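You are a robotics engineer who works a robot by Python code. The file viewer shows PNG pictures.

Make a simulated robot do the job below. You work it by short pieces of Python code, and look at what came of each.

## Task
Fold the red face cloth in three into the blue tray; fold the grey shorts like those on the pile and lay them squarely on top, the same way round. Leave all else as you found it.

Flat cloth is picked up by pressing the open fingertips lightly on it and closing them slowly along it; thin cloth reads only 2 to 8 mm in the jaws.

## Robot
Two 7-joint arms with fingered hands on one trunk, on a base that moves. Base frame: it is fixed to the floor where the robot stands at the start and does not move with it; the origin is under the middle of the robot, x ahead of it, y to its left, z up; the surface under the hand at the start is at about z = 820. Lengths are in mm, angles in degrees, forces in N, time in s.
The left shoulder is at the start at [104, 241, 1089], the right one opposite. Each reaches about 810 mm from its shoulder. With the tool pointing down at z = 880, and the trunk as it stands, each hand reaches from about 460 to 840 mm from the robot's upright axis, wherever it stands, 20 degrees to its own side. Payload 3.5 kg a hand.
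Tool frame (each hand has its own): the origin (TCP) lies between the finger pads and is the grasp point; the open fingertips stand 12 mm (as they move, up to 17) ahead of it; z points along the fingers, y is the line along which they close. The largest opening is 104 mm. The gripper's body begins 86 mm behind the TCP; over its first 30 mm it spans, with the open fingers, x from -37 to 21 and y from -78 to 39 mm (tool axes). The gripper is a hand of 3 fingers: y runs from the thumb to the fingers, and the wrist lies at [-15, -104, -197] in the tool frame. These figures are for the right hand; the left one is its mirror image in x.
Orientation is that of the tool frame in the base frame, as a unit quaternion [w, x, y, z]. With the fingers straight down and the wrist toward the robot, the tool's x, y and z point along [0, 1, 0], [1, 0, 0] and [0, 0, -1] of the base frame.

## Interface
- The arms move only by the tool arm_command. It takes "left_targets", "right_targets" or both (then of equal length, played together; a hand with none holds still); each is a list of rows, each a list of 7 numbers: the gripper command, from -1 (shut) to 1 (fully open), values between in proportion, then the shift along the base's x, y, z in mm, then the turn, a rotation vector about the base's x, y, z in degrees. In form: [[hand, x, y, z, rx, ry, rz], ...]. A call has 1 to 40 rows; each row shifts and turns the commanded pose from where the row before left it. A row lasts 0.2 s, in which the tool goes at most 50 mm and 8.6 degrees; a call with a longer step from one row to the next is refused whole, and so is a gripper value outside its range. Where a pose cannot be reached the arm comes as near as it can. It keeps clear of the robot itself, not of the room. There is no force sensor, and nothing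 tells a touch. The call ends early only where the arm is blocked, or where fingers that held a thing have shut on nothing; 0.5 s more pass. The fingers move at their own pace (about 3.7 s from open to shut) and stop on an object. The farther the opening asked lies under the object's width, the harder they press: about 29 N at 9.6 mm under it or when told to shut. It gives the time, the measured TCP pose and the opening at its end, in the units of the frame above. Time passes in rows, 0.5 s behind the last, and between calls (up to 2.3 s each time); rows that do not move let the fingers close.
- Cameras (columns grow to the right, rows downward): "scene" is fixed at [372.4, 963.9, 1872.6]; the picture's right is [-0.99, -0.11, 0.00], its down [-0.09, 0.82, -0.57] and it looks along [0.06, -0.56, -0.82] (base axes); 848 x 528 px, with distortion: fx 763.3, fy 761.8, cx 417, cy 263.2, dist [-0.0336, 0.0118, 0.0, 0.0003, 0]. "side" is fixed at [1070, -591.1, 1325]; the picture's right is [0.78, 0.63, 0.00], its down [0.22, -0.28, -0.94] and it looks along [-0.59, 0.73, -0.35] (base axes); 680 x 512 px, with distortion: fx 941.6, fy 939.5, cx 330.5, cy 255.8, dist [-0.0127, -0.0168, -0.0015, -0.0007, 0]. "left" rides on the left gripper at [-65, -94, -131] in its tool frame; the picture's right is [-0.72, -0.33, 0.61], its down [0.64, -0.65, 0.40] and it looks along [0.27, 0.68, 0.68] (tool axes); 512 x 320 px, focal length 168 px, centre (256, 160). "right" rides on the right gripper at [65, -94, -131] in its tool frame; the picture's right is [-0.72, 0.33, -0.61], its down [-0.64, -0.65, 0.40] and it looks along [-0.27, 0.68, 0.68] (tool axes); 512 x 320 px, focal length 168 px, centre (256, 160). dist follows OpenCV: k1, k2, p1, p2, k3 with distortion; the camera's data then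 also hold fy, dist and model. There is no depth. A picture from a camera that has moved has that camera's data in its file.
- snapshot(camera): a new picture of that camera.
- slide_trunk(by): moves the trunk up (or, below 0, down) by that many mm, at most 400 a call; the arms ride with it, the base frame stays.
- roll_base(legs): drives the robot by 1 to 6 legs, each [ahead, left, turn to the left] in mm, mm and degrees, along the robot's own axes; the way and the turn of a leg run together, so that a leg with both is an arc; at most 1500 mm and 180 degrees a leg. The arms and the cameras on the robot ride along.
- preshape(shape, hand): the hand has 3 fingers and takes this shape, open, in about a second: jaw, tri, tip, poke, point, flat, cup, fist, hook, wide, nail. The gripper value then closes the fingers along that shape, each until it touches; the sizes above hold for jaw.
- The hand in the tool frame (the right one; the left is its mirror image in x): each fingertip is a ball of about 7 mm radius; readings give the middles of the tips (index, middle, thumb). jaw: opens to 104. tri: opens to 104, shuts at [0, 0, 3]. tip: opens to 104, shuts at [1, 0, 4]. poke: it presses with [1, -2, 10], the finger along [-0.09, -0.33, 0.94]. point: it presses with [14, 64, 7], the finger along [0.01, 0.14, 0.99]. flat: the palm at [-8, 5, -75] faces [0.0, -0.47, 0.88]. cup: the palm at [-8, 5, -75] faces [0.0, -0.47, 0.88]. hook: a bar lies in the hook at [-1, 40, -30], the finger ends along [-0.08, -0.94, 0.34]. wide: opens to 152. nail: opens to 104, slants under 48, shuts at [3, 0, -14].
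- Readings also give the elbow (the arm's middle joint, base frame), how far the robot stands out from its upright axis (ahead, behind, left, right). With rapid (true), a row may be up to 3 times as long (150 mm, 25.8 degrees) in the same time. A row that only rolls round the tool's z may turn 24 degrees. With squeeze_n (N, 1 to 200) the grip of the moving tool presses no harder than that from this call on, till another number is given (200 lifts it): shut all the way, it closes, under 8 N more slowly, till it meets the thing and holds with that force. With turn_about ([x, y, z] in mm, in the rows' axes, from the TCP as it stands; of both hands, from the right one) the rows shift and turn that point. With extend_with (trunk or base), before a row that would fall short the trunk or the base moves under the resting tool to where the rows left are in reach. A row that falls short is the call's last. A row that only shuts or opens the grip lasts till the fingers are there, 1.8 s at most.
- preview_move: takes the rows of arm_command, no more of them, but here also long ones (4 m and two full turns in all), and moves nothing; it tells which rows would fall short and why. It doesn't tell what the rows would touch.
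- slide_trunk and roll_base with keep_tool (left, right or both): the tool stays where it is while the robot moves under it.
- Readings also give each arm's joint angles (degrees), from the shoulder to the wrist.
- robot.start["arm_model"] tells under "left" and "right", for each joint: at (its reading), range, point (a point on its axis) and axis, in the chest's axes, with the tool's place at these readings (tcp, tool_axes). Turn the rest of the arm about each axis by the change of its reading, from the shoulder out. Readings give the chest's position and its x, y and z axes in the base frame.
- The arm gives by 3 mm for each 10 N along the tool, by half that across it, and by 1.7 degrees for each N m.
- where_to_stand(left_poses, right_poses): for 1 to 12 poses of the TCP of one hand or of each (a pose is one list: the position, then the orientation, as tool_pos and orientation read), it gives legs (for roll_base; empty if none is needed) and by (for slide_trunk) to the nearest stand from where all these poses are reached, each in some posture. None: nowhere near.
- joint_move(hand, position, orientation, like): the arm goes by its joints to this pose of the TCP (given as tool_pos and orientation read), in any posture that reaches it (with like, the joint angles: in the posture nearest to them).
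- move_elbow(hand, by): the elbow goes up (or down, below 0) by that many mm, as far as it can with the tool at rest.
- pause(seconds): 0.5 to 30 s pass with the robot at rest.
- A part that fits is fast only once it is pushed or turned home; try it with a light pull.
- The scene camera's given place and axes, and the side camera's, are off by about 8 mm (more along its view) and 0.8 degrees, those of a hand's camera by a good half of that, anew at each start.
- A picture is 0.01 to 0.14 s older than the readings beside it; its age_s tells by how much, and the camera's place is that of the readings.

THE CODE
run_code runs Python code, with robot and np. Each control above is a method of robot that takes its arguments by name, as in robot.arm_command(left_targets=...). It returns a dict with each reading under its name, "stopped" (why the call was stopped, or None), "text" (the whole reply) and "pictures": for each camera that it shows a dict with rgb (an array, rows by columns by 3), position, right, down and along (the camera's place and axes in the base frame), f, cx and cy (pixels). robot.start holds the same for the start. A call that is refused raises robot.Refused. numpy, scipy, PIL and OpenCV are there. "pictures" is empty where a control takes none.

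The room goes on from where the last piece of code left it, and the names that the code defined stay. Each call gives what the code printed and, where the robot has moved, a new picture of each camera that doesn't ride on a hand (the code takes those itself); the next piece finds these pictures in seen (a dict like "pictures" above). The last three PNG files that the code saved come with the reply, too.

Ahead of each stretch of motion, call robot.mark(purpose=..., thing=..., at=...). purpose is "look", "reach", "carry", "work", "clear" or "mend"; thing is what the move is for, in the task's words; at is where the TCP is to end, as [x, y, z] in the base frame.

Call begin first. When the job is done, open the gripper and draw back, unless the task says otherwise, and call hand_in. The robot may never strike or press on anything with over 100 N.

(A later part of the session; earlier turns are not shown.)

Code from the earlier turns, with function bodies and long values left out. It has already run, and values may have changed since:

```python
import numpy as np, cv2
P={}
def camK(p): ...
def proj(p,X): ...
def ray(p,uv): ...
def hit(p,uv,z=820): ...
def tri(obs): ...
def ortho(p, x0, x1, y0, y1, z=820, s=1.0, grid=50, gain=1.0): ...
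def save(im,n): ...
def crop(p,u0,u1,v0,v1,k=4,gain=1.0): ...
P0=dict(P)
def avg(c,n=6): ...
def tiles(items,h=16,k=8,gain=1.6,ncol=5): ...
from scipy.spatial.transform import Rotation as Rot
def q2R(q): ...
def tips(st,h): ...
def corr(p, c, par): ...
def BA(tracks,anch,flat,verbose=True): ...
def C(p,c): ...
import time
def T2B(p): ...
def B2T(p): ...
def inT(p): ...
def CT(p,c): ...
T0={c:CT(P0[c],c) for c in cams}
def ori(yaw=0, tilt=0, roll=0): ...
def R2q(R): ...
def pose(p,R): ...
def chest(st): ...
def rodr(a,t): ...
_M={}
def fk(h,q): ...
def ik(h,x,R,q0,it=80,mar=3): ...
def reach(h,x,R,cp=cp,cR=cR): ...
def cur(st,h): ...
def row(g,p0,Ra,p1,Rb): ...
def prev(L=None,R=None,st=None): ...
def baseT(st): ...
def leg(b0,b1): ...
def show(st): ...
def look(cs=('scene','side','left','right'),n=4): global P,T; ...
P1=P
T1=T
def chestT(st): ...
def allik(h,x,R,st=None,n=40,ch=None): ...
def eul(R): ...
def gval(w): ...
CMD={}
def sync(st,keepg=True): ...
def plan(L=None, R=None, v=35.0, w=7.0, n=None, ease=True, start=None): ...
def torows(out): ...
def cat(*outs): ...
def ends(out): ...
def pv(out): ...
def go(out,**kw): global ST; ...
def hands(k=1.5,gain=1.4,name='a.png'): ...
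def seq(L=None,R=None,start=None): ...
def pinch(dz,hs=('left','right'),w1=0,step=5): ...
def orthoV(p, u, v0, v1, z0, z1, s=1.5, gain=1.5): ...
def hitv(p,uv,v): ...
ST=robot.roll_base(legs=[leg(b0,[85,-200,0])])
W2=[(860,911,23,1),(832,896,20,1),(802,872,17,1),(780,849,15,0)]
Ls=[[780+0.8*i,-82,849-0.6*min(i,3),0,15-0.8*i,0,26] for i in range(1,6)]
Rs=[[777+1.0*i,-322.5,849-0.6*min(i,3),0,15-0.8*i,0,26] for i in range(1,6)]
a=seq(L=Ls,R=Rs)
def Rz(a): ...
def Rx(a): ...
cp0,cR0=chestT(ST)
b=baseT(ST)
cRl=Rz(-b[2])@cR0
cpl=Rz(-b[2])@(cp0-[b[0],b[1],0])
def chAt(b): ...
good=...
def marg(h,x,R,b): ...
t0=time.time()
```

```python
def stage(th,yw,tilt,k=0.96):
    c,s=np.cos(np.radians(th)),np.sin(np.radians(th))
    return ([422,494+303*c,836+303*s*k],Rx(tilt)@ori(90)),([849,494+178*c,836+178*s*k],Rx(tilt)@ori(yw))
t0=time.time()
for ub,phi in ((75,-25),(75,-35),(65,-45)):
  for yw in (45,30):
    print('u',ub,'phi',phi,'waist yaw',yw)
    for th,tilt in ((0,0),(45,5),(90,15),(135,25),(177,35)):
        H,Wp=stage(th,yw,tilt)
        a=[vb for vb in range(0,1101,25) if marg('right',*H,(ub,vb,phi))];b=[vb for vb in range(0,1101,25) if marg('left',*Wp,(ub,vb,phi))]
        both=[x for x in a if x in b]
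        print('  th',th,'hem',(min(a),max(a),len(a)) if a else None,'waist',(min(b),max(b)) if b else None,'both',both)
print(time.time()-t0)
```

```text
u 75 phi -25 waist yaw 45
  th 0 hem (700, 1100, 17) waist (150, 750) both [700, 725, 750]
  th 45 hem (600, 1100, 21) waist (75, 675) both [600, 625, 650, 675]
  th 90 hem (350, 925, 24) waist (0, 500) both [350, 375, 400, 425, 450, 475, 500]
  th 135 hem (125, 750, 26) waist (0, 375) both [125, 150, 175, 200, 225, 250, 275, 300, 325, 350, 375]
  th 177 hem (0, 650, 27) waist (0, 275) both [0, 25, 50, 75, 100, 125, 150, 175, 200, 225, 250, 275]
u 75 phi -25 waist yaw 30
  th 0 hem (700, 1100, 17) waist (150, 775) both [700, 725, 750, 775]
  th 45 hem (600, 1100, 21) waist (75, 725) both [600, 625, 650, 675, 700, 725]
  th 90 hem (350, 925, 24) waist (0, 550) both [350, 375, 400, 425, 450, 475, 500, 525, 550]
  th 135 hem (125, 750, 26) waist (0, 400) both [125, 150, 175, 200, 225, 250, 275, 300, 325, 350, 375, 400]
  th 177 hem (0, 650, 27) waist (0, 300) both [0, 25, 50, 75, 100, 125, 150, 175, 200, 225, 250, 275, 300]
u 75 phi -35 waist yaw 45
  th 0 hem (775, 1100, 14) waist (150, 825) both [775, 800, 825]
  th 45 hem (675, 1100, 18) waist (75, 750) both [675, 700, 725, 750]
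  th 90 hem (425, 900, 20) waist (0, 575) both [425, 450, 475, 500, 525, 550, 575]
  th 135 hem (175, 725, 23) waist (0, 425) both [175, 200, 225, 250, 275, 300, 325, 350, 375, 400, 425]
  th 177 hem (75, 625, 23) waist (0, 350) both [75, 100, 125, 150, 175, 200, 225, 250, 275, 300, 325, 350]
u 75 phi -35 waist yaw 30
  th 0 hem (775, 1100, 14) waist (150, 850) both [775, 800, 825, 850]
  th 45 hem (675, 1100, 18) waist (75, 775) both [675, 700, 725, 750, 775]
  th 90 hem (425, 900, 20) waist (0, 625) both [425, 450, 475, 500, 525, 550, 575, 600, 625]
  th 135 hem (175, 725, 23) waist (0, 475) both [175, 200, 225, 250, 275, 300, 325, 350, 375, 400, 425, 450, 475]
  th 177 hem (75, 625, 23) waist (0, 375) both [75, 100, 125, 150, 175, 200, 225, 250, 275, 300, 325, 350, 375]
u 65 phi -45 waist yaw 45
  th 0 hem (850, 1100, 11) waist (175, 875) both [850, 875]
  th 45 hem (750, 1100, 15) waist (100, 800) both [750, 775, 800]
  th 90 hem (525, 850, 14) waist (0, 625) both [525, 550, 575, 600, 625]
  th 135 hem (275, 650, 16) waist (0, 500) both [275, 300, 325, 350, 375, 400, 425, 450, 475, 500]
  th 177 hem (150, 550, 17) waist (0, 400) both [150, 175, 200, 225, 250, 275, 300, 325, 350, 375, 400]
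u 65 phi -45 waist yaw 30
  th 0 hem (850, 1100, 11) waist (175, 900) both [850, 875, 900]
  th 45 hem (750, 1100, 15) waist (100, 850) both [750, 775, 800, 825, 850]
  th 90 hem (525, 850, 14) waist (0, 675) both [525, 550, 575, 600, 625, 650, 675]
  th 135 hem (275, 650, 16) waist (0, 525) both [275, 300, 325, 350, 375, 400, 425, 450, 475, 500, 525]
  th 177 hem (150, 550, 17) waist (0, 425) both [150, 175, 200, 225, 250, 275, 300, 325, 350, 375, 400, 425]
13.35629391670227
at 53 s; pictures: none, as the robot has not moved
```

```python
for n,uv in (('rack wheel',(97,297)),('cabinet foot',(138,297)),('cab base near post',(298,335))):
    print(n,np.round(hit(T['side'],[uv],0)[0]))
print('table corner',np.round(hit(T['side'],[(436,201)],820)[0]))
save(np.hstack([ortho(T0['left'],-400,900,300,1900,z=0,s=0.45,grid=200,gain=2.5),ortho(T1['side'],-1600,900,300,2900,z=0,s=0.234,grid=200,gain=2)[:585]]),'a.png')
save(np.hstack([crop(P0['left'],0,512,0,320,k=1.5,gain=2.5),crop(P1['left'],0,512,0,320,k=1.5,gain=2.5)]),'b.png')
```

```text
rack wheel [-1303.  1678.     0.]
cabinet foot [-1169.  1748.     0.]
cab base near post [-483. 1728.    0.]
table corner [335. 824. 820.]
at 53 s; pictures: a.png, b.png
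```

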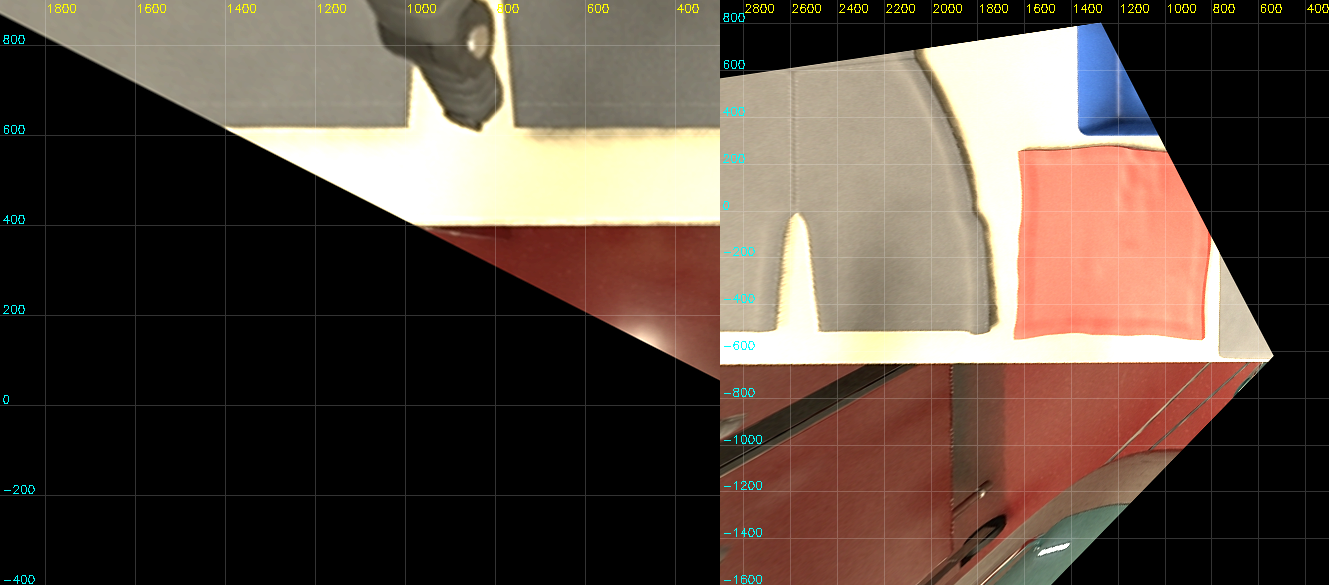

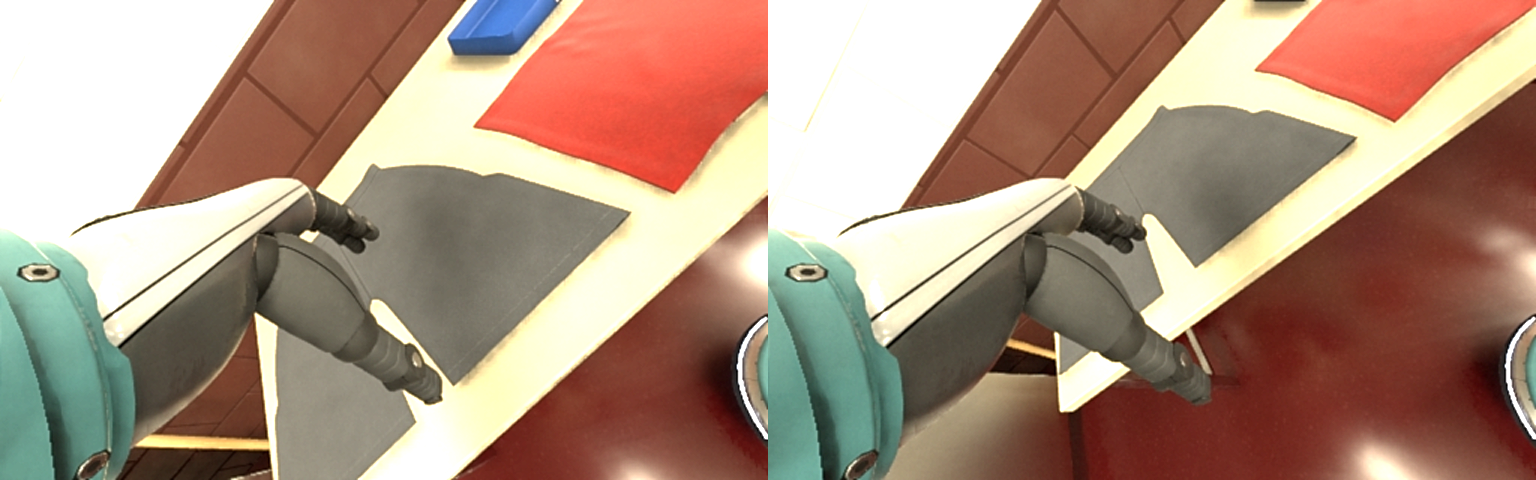

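```python
def virt(w,bv):
    bn=baseT(ST);w=np.array(w,float);p=Rz(bn[2]-bv[2])@(w[:3]-[bv[0],bv[1],0])+[bn[0],bn[1],0]
    return np.r_[p,w[3]+bn[2]-bv[2],w[4:]]
def unvirt(w,bv):
    bn=baseT(ST);w=np.array(w,float);p=Rz(bv[2]-bn[2])@(w[:3]-[bn[0],bn[1],0])+[bv[0],bv[1],0]
    return np.r_[p,w[3]+bv[2]-bn[2],w[4:]]
def pvlong(L,R,nsub=1):
    out={}
    for h,W in(('left',L),('right',R)):
        A=np.vstack([CMD[h],W]);t=np.arange(len(A));s=np.linspace(0,t[-1],t[-1]*nsub+1)
        out[h]=np.array([np.interp(s,t,A[:,i]) for i in range(7)]).T
    r=robot.preview_move(**torows(out));return r['text'].split('\nleft fingertips')[0]
for B0 in ((80,780,-35),(80,800,-38),(75,820,-42)):
    B1=(B0[0],B0[1]-285,B0[2])
    L=[([790,620,920,15,0,0,34],B0),([849,669,890,45,0,0,34],B0),([849,669,833,45,0,0,34],B0),([836,656,833,45,0,0,0],B0),([836,635,905,30,8,0,0],B0),([837,343,885,30,15,0,0],B1),([838,339,848,30,25,0,0],B1)]
    R=[([450,600,920,35,0,0,34],B0),([420,788,890,90,0,0,34],B0),([420,788,833,90,0,0,34],B0),([420,769,833,90,0,0,0],B0),([420,635,1020,90,10,0,0],B0),([420,265,950,90,25,0,0],B1),([420,224,850,90,35,0,0],B1)]
    print(B0,[np.round(unvirt(CMD[h],B0)) for h in CMD]);print(pvlong([virt(*a) for a in L],[virt(*a) for a in R],5))
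    for (l,b),(r,_) in zip(L,R):
        ml=marg('left',l[:3],ori(*l[3:6]),b);mr=marg('right',r[:3],ori(*r[3:6]),b)
        print('   ',None if ml is None else (np.round(ml[0]),round(ml[1]),np.round(ml[2])),None if mr is None else (np.round(mr[0]),round(mr[1]),np.round(mr[2])))
```

```text
(80, 780, -35) [array([678., 514., 960., -35.,   5.,   0.,  36.]), array([532., 309., 960., -35.,   5.,   0.,  36.])]
every row is in reach
    (array([  92.,   31.,  -65.,   78.,   38., -104.,   83.]), 488, array([ 602.,  866., 1048.])) (array([ 91.,  17., -72., 119.,  68., -76.,  29.]), 346, array([ 231.,  302., 1032.]))
    (array([  94.,   23.,  -65.,   49.,   31., -105.,   94.]), 552, array([ 593.,  824., 1052.])) (array([ 91., -13., -81.,  94.,  91., -68., -21.]), 439, array([ 314.,  437., 1033.]))
    (array([  88.,   22.,  -65.,   47.,   30., -100.,   97.]), 555, array([ 588.,  823., 1024.])) (array([ 86., -12., -88.,  93.,  88., -62., -24.]), 443, array([ 307.,  436., 1006.]))
    (array([  88.,   21.,  -65.,   49.,   30., -102.,   99.]), 552, array([ 585.,  818., 1022.])) (array([ 87.,  -9., -87.,  95.,  89., -63., -26.]), 436, array([ 302.,  420., 1005.]))
    (array([  93.,   24.,  -68.,   62.,   27., -104.,   90.]), 526, array([ 594.,  832., 1045.])) (array([ 97.,  10., -62.,  99., 115., -79., -34.]), 421, array([ 258.,  322., 1069.]))
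    (array([  90.,   22.,  -71.,   63.,   20., -103.,   93.]), 526, array([ 588.,  537., 1030.])) (array([ 82.,  26., -62.,  96., 126., -77., -60.]), 432, array([ 186.,   -9., 1001.]))
    (array([  85.,   19.,  -76.,   60.,   10., -102.,   99.]), 531, array([ 577.,  524., 1002.])) (array([ 70.,  28., -64.,  81., 131., -81., -83.]), 477, array([156.,  -1., 948.]))
(80, 800, -38) [array([663., 503., 960., -38.,   5.,   0.,  36.]), array([507., 306., 960., -38.,   5.,   0.,  36.])]
every row is in reach
    (array([  92.,   33.,  -65.,   78.,   38., -105.,   84.]), 488, array([ 608.,  867., 1048.])) (array([ 91.,  16., -72., 115.,  70., -74.,  23.]), 360, array([ 209.,  317., 1034.]))
    (array([  94.,   25.,  -66.,   50.,   33., -105.,   96.]), 551, array([ 599.,  829., 1054.])) (array([ 91., -14., -81.,  92.,  94., -69., -26.]), 443, array([ 297.,  447., 1033.]))
    (array([  88.,   24.,  -65.,   48.,   30., -100.,   98.]), 554, array([ 593.,  827., 1024.])) (array([ 86., -13., -87.,  91.,  90., -64., -29.]), 447, array([ 290.,  446., 1006.]))
    (array([  87.,   23.,  -65.,   49.,   30., -102.,  100.]), 551, array([ 590.,  822., 1022.])) (array([ 87., -10., -87.,  93.,  91., -64., -30.]), 442, array([ 284.,  430., 1006.]))
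    (array([  92.,   26.,  -68.,   63.,   27., -105.,   91.]), 526, array([ 599.,  834., 1045.])) (array([ 97.,   8., -62.,  95., 117., -81., -39.]), 436, array([ 240.,  341., 1071.]))
    (array([  90.,   24.,  -71.,   62.,   20., -104.,   94.]), 526, array([ 593.,  539., 1030.])) (array([ 84.,  22., -62.,  89., 127., -81., -63.]), 453, array([ 177.,   16., 1004.]))
    (array([  85.,   21.,  -75.,   60.,   10., -103.,   99.]), 532, array([ 581.,  526., 1003.])) (array([ 72.,  23., -64.,  74., 131., -86., -86.]), 499, array([155.,  27., 952.]))
(75, 820, -42) [array([636., 483., 960., -42.,   5.,   0.,  36.]), array([466., 297., 960., -42.,   5.,   0.,  36.])]
every row is in reach
    (array([  92.,   36.,  -64.,   78.,   38., -105.,   84.]), 488, array([ 610.,  868., 1048.])) (array([ 92.,  13., -73., 109.,  73., -72.,  16.]), 384, array([ 183.,  338., 1037.]))
    (array([  94.,   29.,  -67.,   50.,   35., -105.,   97.]), 551, array([ 602.,  832., 1056.])) (array([ 91., -16., -80.,  88.,  96., -70., -32.]), 458, array([ 271.,  463., 1034.]))
    (array([  87.,   28.,  -64.,   48.,   30., -101.,   99.]), 554, array([ 595.,  829., 1024.])) (array([ 87., -15., -87.,  87.,  94., -65., -35.]), 462, array([ 264.,  463., 1008.]))
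    (array([  87.,   27.,  -64.,   50.,   30., -103.,  100.]), 551, array([ 593.,  824., 1022.])) (array([ 87., -12., -86.,  88.,  95., -66., -37.]), 457, array([ 258.,  448., 1008.]))
    (array([  92.,   30.,  -67.,   62.,   27., -105.,   91.]), 526, array([ 601.,  835., 1046.])) (array([ 98.,   4., -62.,  87., 118., -85., -45.]), 461, array([ 219.,  368., 1074.]))
    (array([  89.,   27.,  -70.,   62.,   21., -104.,   94.]), 527, array([ 595.,  540., 1031.])) (array([ 85.,  15., -62.,  79., 127., -87., -68.]), 484, array([ 168.,   49., 1010.]))
    (array([  85.,   24.,  -75.,   60.,   11., -103.,  100.]), 533, array([ 583.,  527., 1004.])) (array([ 76.,  15., -64.,  60., 130., -93., -90.]), 530, array([158.,  64., 961.]))
at 53 s; pictures: scene, side
```

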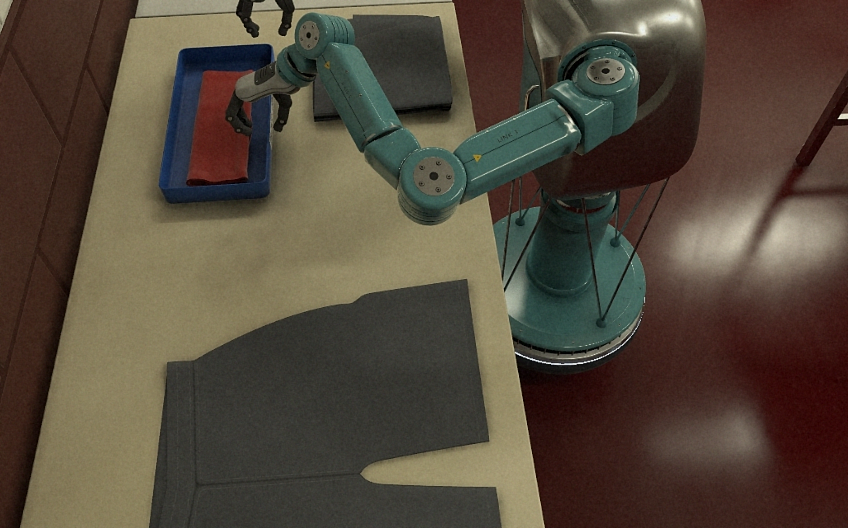

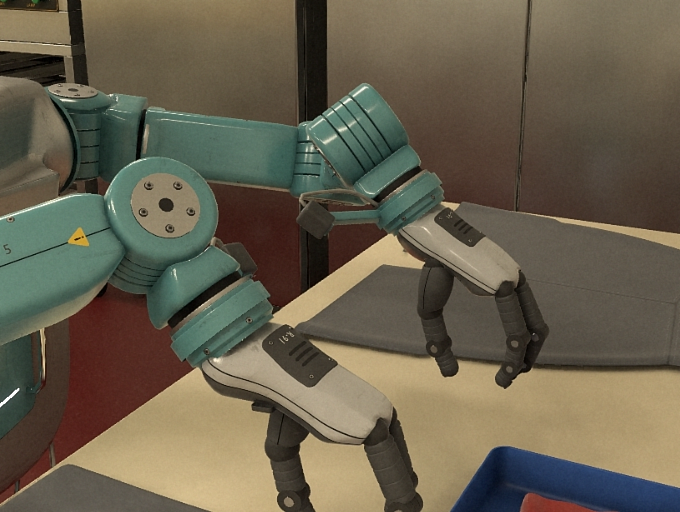

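```python
robot.mark(purpose='reach',thing='grey shorts',at=[float(x) for x in T2B([849,669,834])])
lg=leg(baseT(ST),[68,788,-37]);print(lg)
ST=robot.roll_base(legs=[lg]);show(ST);sync(ST)
look(n=1);look();hands()
save(np.hstack([ortho(T['left'],340,920,400,860,z=827,s=1.5,gain=1.8),ortho(T['right'],340,920,400,860,z=827,s=1.5,gain=1.8)]),'c.png')
```

```text
[-326.51165302298824, 949.3895960620113, -37.27561973769655]
t 58.0 stopped None base [ 82.9 780.2 -38.2] chest [13.8, 742.7, 1094.3] pitch 13.5
  left [662.9 487.7 960.1] yaw/tilt/roll [-38.4   5.2   0.2] w 36.6 q [93.6, 29.9, -65.6, 97.2, 46.2, -89.0, 57.5] elb [ 605.  837. 1054.] 
     tips [[-5.8, 25.1, 3.0], [11.0, 25.1, 4.5], [0.1, -24.6, 2.9]] tipz [959.4 957.9 955. ]
  right [506.8 290.6 960.6] yaw/tilt/roll [-38.    5.2   0.1] w 34.8 q [106.7, 32.1, -83.5, 97.0, 55.5, -79.6, 66.1] elb [ 143.  253. 1108.] 
     tips [[6.3, 24.5, 4.5], [-10.7, 26.0, 3.9], [0.0, -25.4, 3.1]] tipz [958.3 959.  955.2]
at 58 s; pictures: scene, side, a.png, c.png
```

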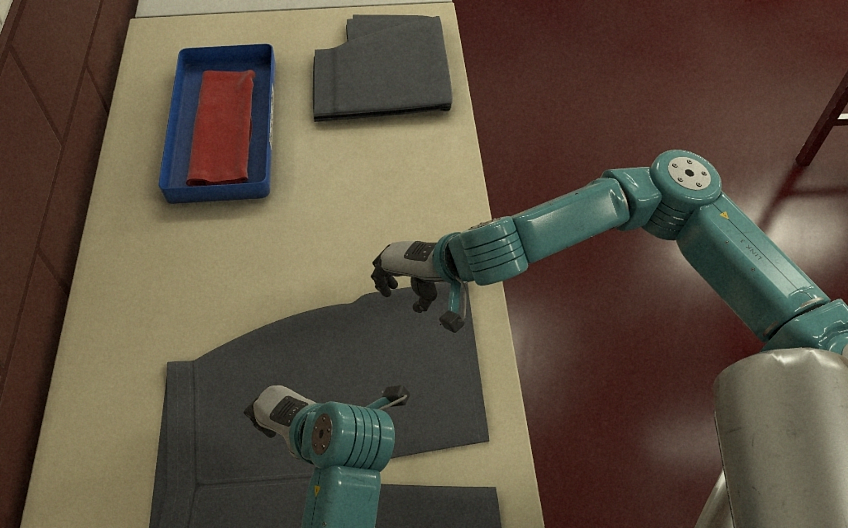

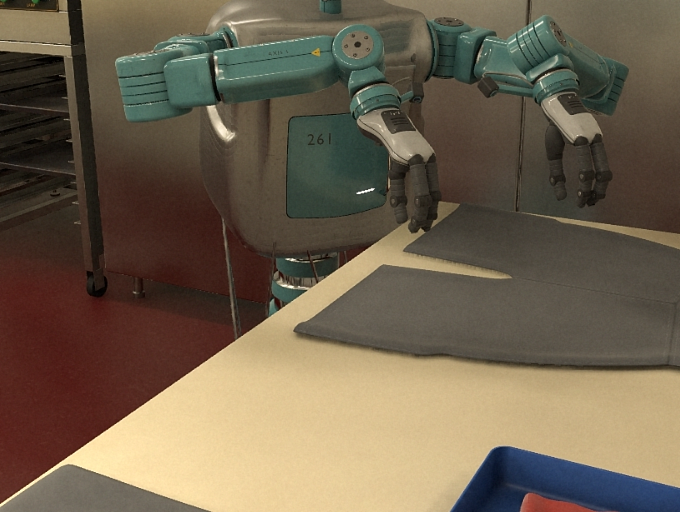

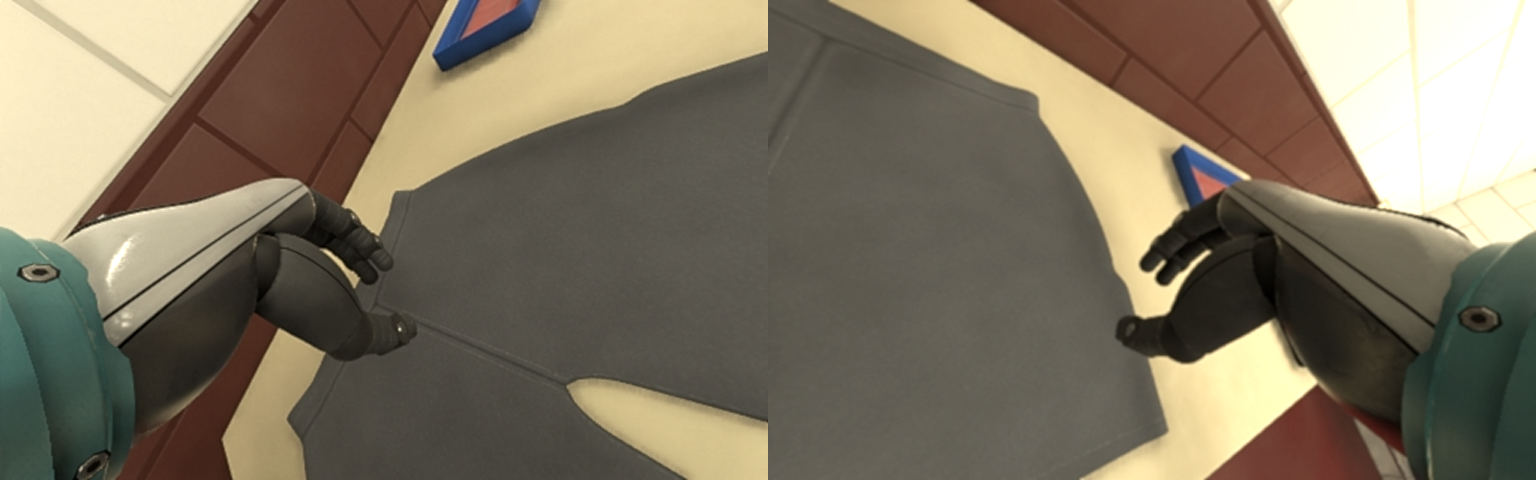

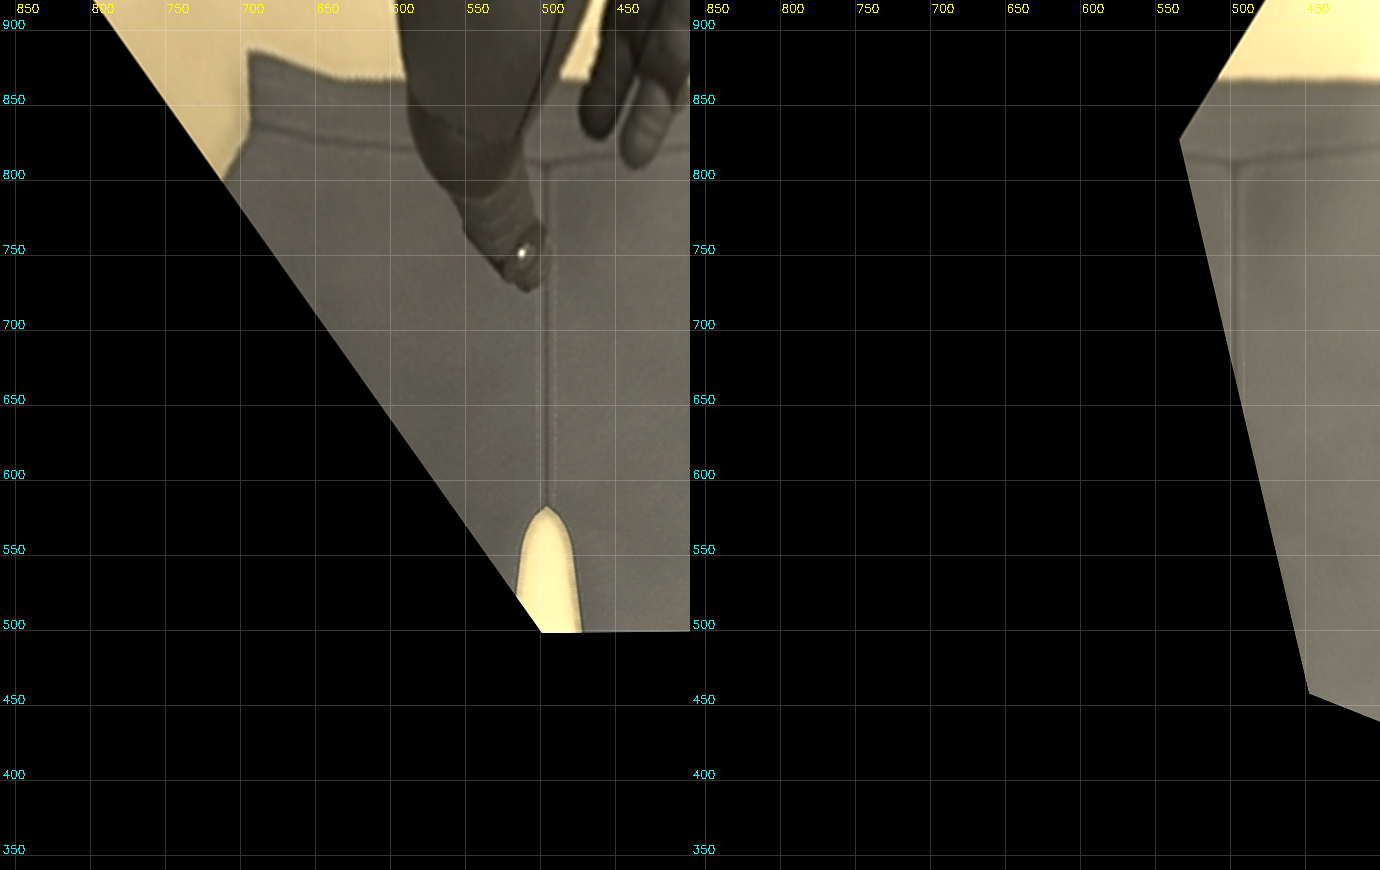

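```python
Pref=P;Tref=T
o=plan(L=[[790,610,930,12,2,0,34],[847,667,880,45,0,0,34]],R=[[455,600,930,35,2,0,34],[420,786,880,90,0,0,34]],v=40,w=7.5)
r=robot.preview_move(**torows(o));print(len(o['left'])-1,r['text'][:300])
if 'every row' in r['text']:
    robot.mark(purpose='reach',thing='grey shorts',at=[float(x) for x in T2B([420,786,834])])
    go(o);look(n=1);look();hands()
    save(np.hstack([ortho(T['left'],720,920,560,760,z=830,s=3.5,grid=20,gain=1.8),ortho(T['right'],340,540,660,860,z=828,s=3.5,grid=20,gain=1.8)]),'c.png')
    save(np.hstack([ortho(Tref['scene'],340,720,-580,-180,z=850,s=1.9,gain=2.0),crop(Pref['scene'],150,290,30,215,k=5,gain=2.2)[:722]]),'b.png')
```

```text
19 every row is in reach
left fingertips at the last pose, as now bent (base frame): [[731.0, 827.0, 877.0], [717.0, 836.0, 876.0], [698.0, 789.0, 877.0]]
right fingertips at the last pose, as now bent (base frame): [[261.0, 872.0, 876.0], [277.0, 875.0, 876.0], [276.0, 824.0, 877.0]]
t 63.0 stopped None base [ 83.1 780.4 -38.2] chest [13.7, 743.3, 1094.5] pitch 13.5
  left [846.5 667.4 879.7] yaw/tilt/roll [45.   0.1 -0.1] w 33.3 q [90.8, 28.2, -63.7, 54.7, 31.5, -106.7, 96.5] elb [ 601.  831. 1041.] 
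     tips [[-5.9, 24.2, 3.8], [11.0, 25.1, 4.5], [0.1, -24.6, 2.9]] tipz [876.  875.2 876.7]
  right [420.8 785.2 879.8] yaw/tilt/roll [90.1  0.   0.2] w 34.8 q [96.4, -15.0, -86.9, 90.5, 99.1, -61.3, -26.6] elb [ 302.  437. 1056.] 
     tips [[6.3, 24.5, 4.5], [-10.7, 26.0, 3.9], [0.0, -25.4, 3.1]] tipz [875.3 875.9 876.7]
  err left [-0.5  0.4 -0.3]
  err right [ 0.8 -0.8 -0.2]
at 63 s; pictures: scene, side, a.png, c.png, b.png
```

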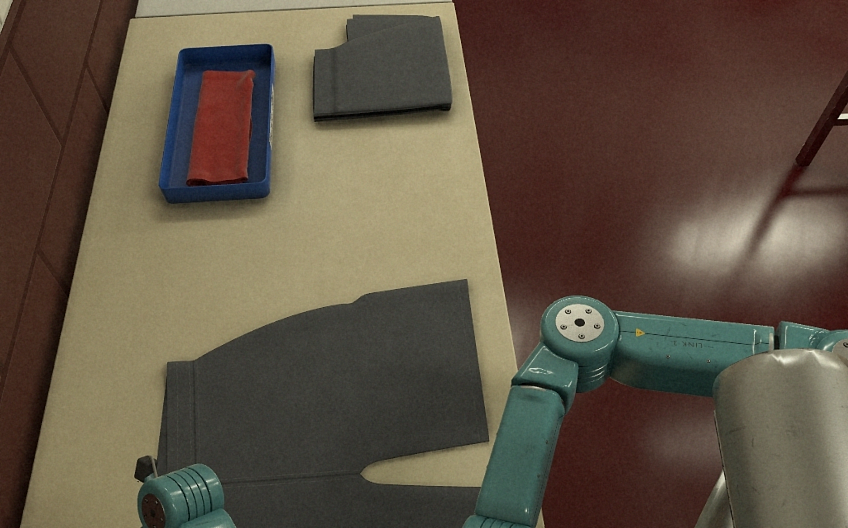

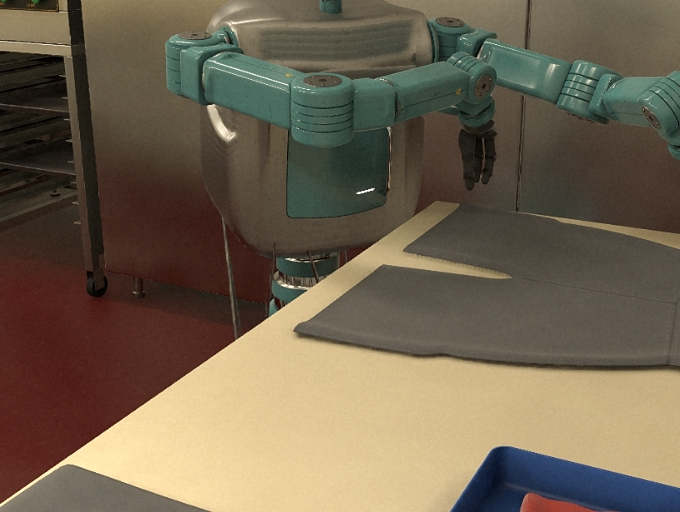

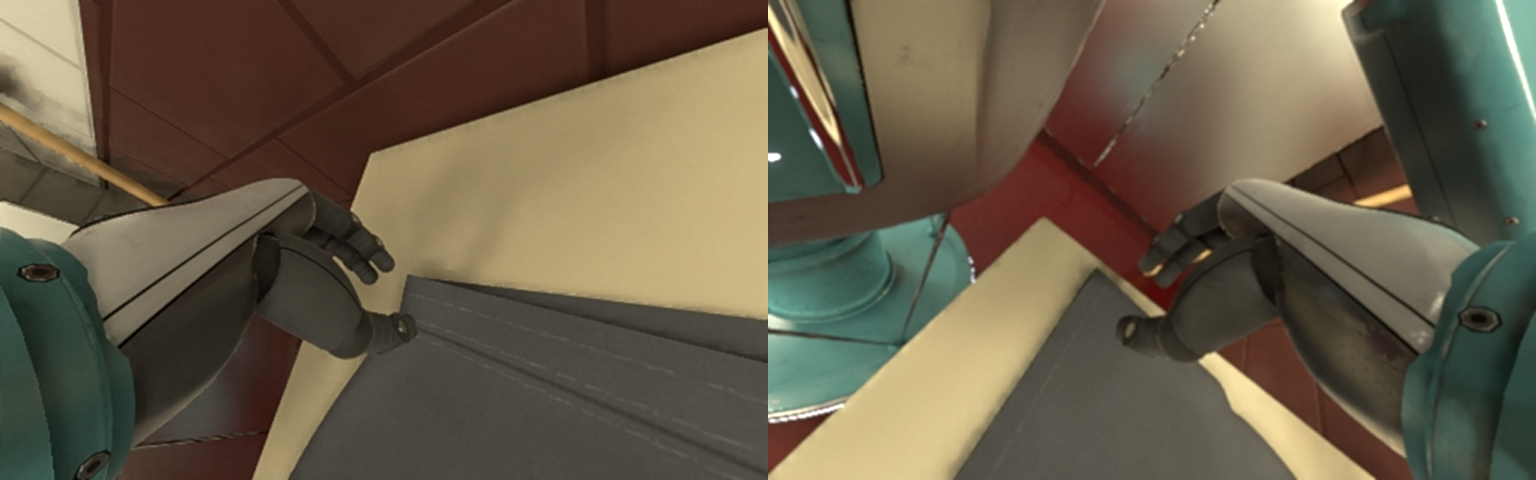

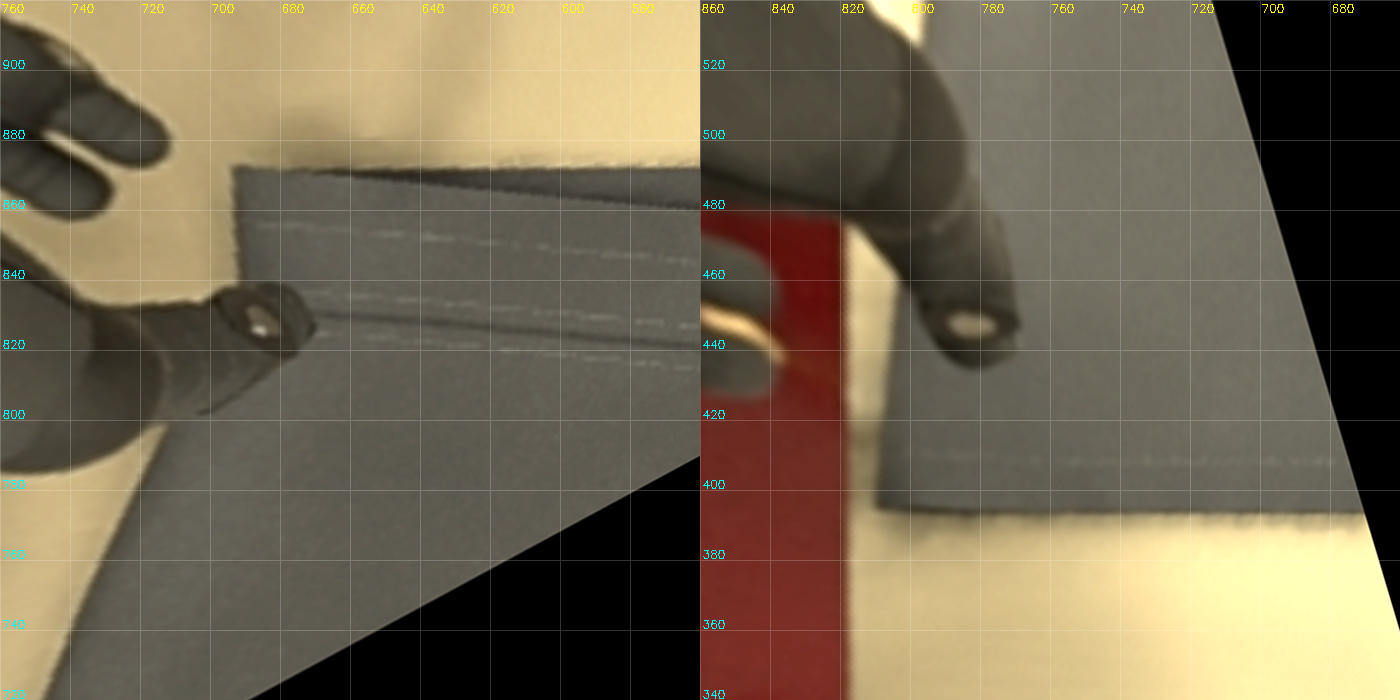

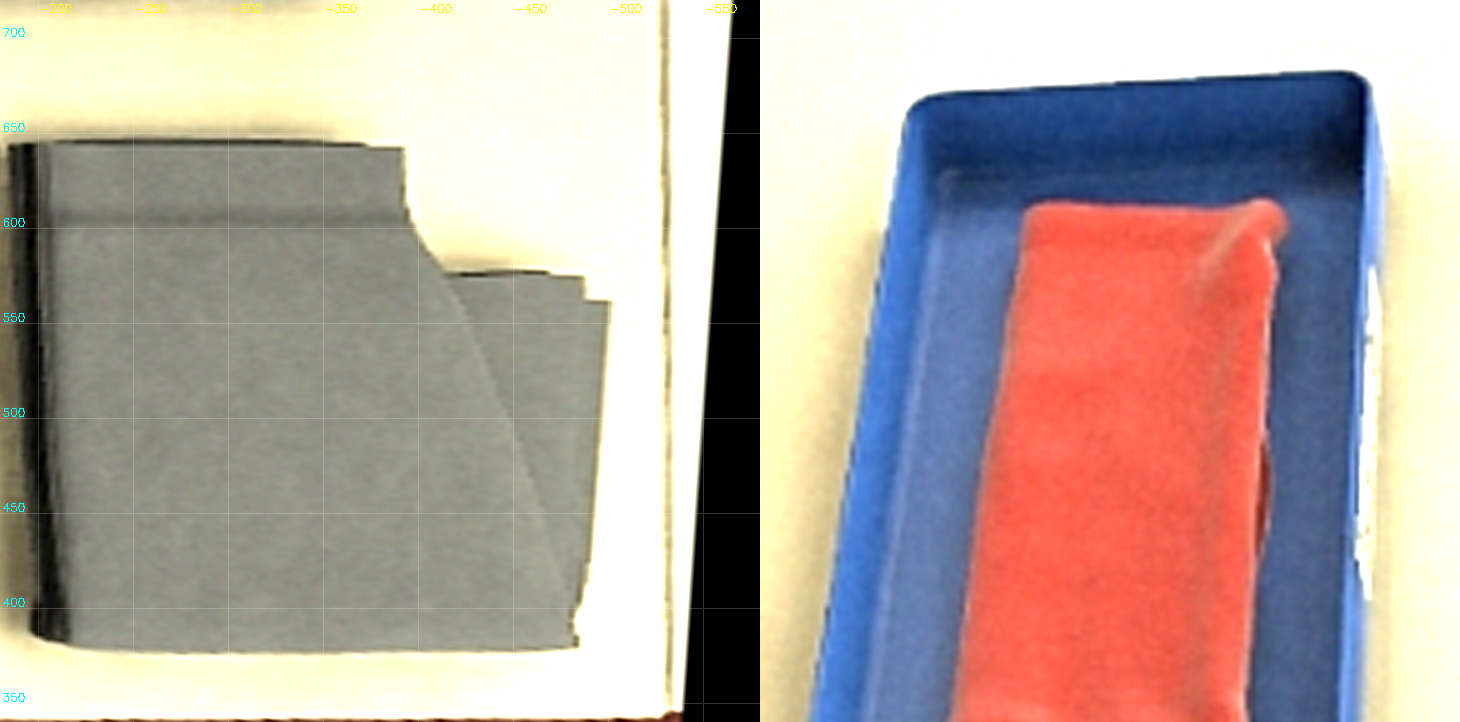

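```python
it=[(Pref['left'],(191.3,280),'wL old'),(P['left'],(271.5,183),'wL'),(P['right'],(219,178.5),'hL'),(P['side'],(462,202.5),'hL side')]
save(tiles(it,h=14,k=12,gain=1.6,ncol=4),'a.png')
print(tri([(Tref['left'],(191.3,280)),(T['left'],(271.5,183))]))
print(tri([(T['right'],(219,178.5)),(T['side'],(462,202.5))]))
save(np.hstack([crop(P['right'],150,290,150,260,k=6,gain=2.2),crop(P['side'],280,390,280,390,k=6,gain=1.8)]),'b.png')
```

```text
(array([870.72128147, 688.57316577, 835.63100998]), [0.2, 0.2])
(array([393.79488237, 807.15221165, 830.1073224 ]), [1.5, 1.5])
at 63 s; pictures: a.png, b.png
```

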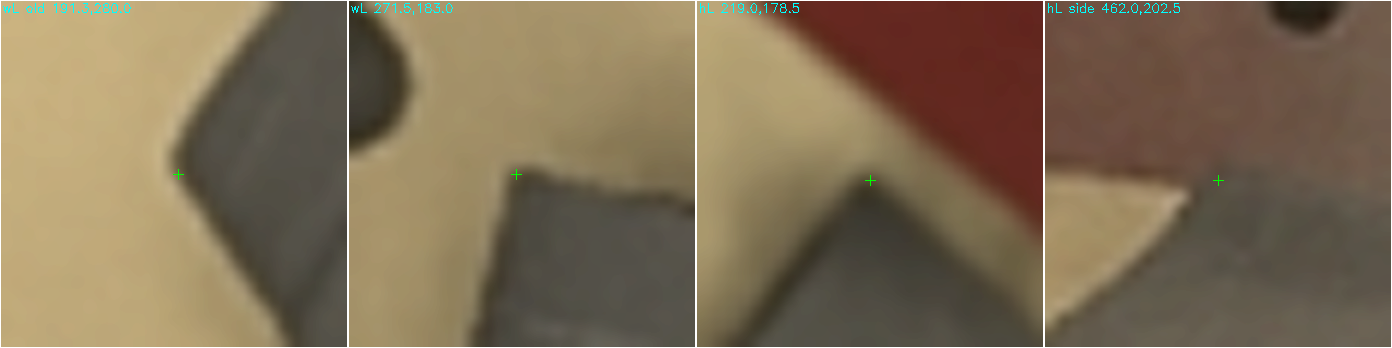

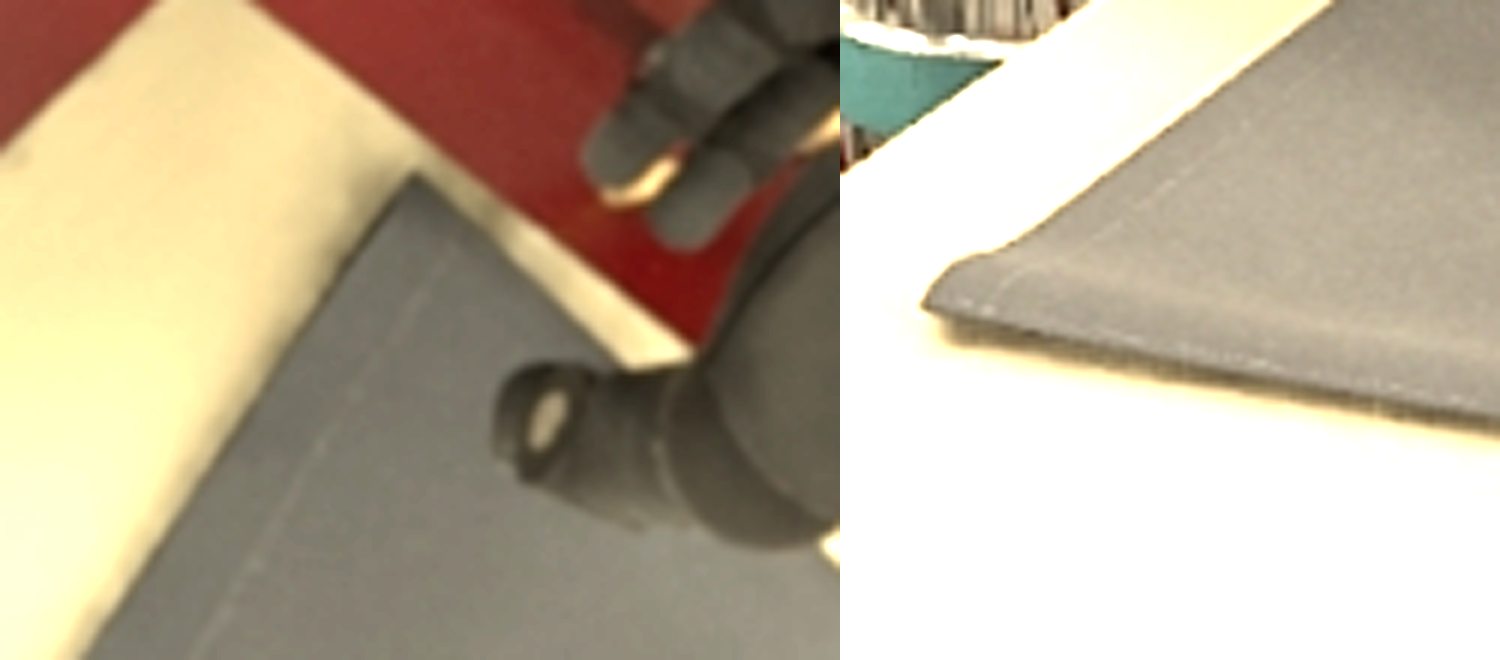

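```python
robot.mark(purpose='reach',thing='grey shorts',at=[float(x) for x in T2B([420,788,832])])
a=plan(L=[[852,670,845,45,0,0,34]],R=[[420,788.5,845,90,0,0,34]],v=18,ease=False)
b=plan(L=[[852,670,832,45,0,0,34]],R=[[420,788.5,832,90,0,0,34]],v=5,start=ends(a),ease=False)
go(cat(a,b));look(('left','right','side'),n=1);look(('left','right','side'))
A=np.hstack([crop(P['left'],215,345,130,250,k=6,gain=2.2),crop(P['right'],180,310,130,250,k=6,gain=2.2)]);save(A,'a.png')
```

```text
t 64.3 stopped None base [ 83.1 780.4 -38.2] chest [12.8, 743.4, 1095.2] pitch 13.5
  left [852.  670.8 834.6] yaw/tilt/roll [45.   0.1 -0.2] w 33.3 q [86.6, 27.3, -63.6, 51.2, 29.9, -101.0, 97.7] elb [ 597.  829. 1021.] 
     tips [[-5.9, 24.2, 3.8], [11.0, 25.1, 4.5], [0.1, -24.6, 2.9]] tipz [830.9 830.1 831.7]
  right [420.2 787.9 833.6] yaw/tilt/roll [90.   0.1  0.2] w 35.1 q [92.1, -15.1, -92.3, 89.1, 96.1, -57.1, -28.8] elb [ 298.  439. 1033.] 
     tips [[6.3, 24.5, 4.5], [-10.7, 26.0, 3.9], [0.0, -25.4, 3.1]] tipz [829.2 829.7 830.4]
  err left [0.  0.8 2.6]
  err right [ 0.2 -0.6  1.6]
at 64 s; pictures: scene, side, a.png
```

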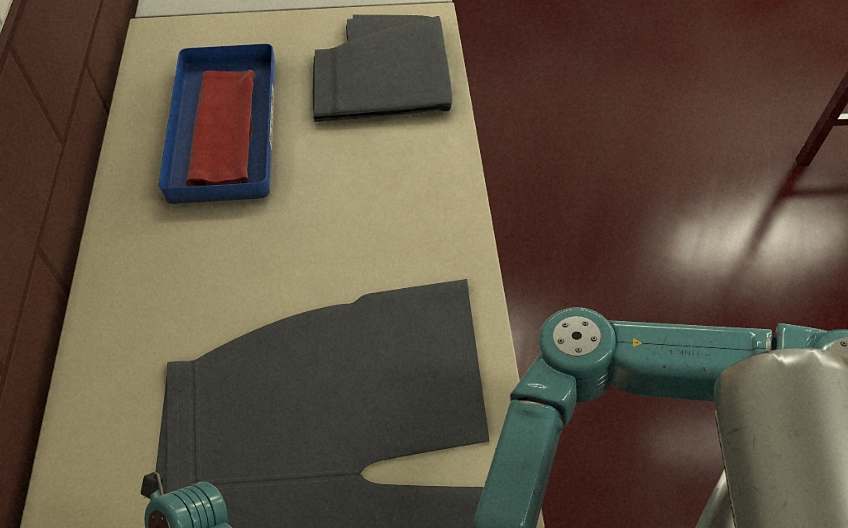

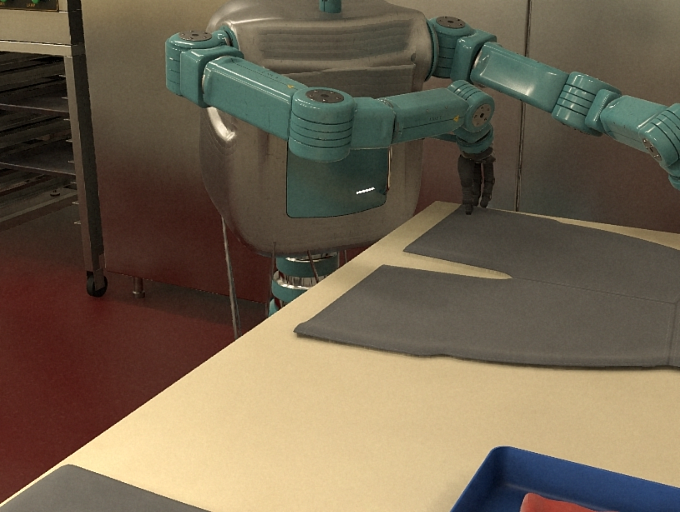

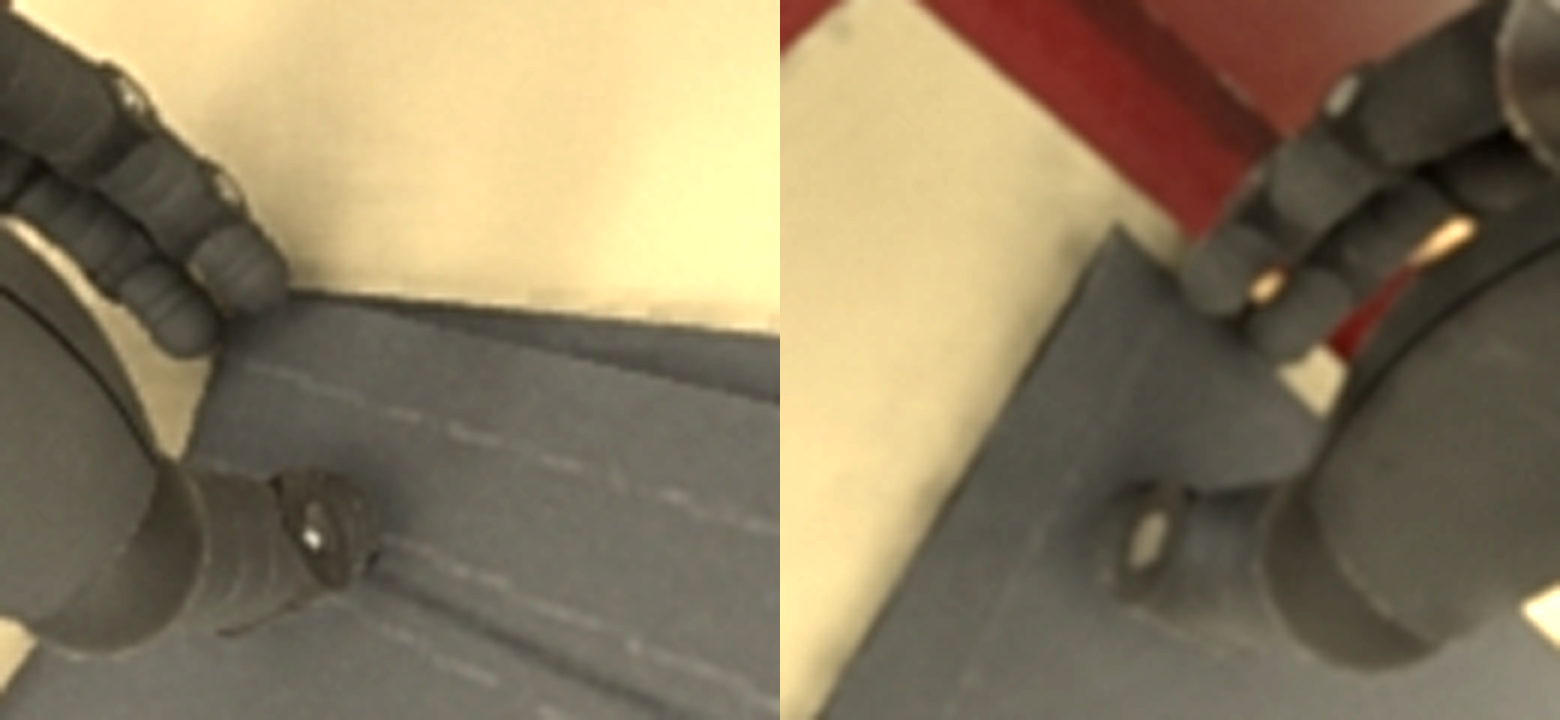

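```python
robot.mark(purpose='work',thing='grey shorts',at=[float(x) for x in T2B([420,772,832])])
n=7;Ls=[];Rs=[]
for i in range(1,n+2):
    f=min(i/n,1);w=34*(1-f);d=16*f
    Ls.append([852-d*.707,670-d*.707,832.4,45,0,0,w]);Rs.append([420,788.5-d,832,90,0,0,w])
go(seq(L=Ls,R=Rs));look(n=1);look()
A=np.hstack([crop(P['left'],215,345,130,250,k=6,gain=2.2),crop(P['right'],180,310,130,250,k=6,gain=2.2)]);save(A,'a.png')
save(crop(P['side'],400,560,150,250,k=8,gain=1.8),'b.png')
```

```text
t 66.4 stopped None base [ 83.1 780.4 -38.2] chest [13.3, 743.4, 1094.9] pitch 13.5
  left [840.4 659.4 833.1] yaw/tilt/roll [45.   0.1 -0.1] w 3.3 q [86.0, 26.3, -63.5, 53.0, 29.6, -102.9, 99.3] elb [ 594.  824. 1018.] 
     tips [[-5.2, 4.6, 3.1], [12.3, 8.2, 3.0], [2.9, 1.2, -1.4]] tipz [830.  830.1 834.5]
  right [420.3 771.7 833. ] yaw/tilt/roll [90.   0.1  0.2] w 8.4 q [92.0, -12.4, -91.9, 90.8, 96.5, -57.7, -30.0] elb [ 294.  426. 1032.] 
     tips [[2.5, 11.1, 3.2], [-10.5, 8.9, 2.5], [-1.6, -2.1, -1.0]] tipz [829.8 830.5 834. ]
  err left [-0.3  0.7  0.7]
  err right [ 0.3 -0.8  1. ]
at 66 s; pictures: scene, side, a.png, b.png
```

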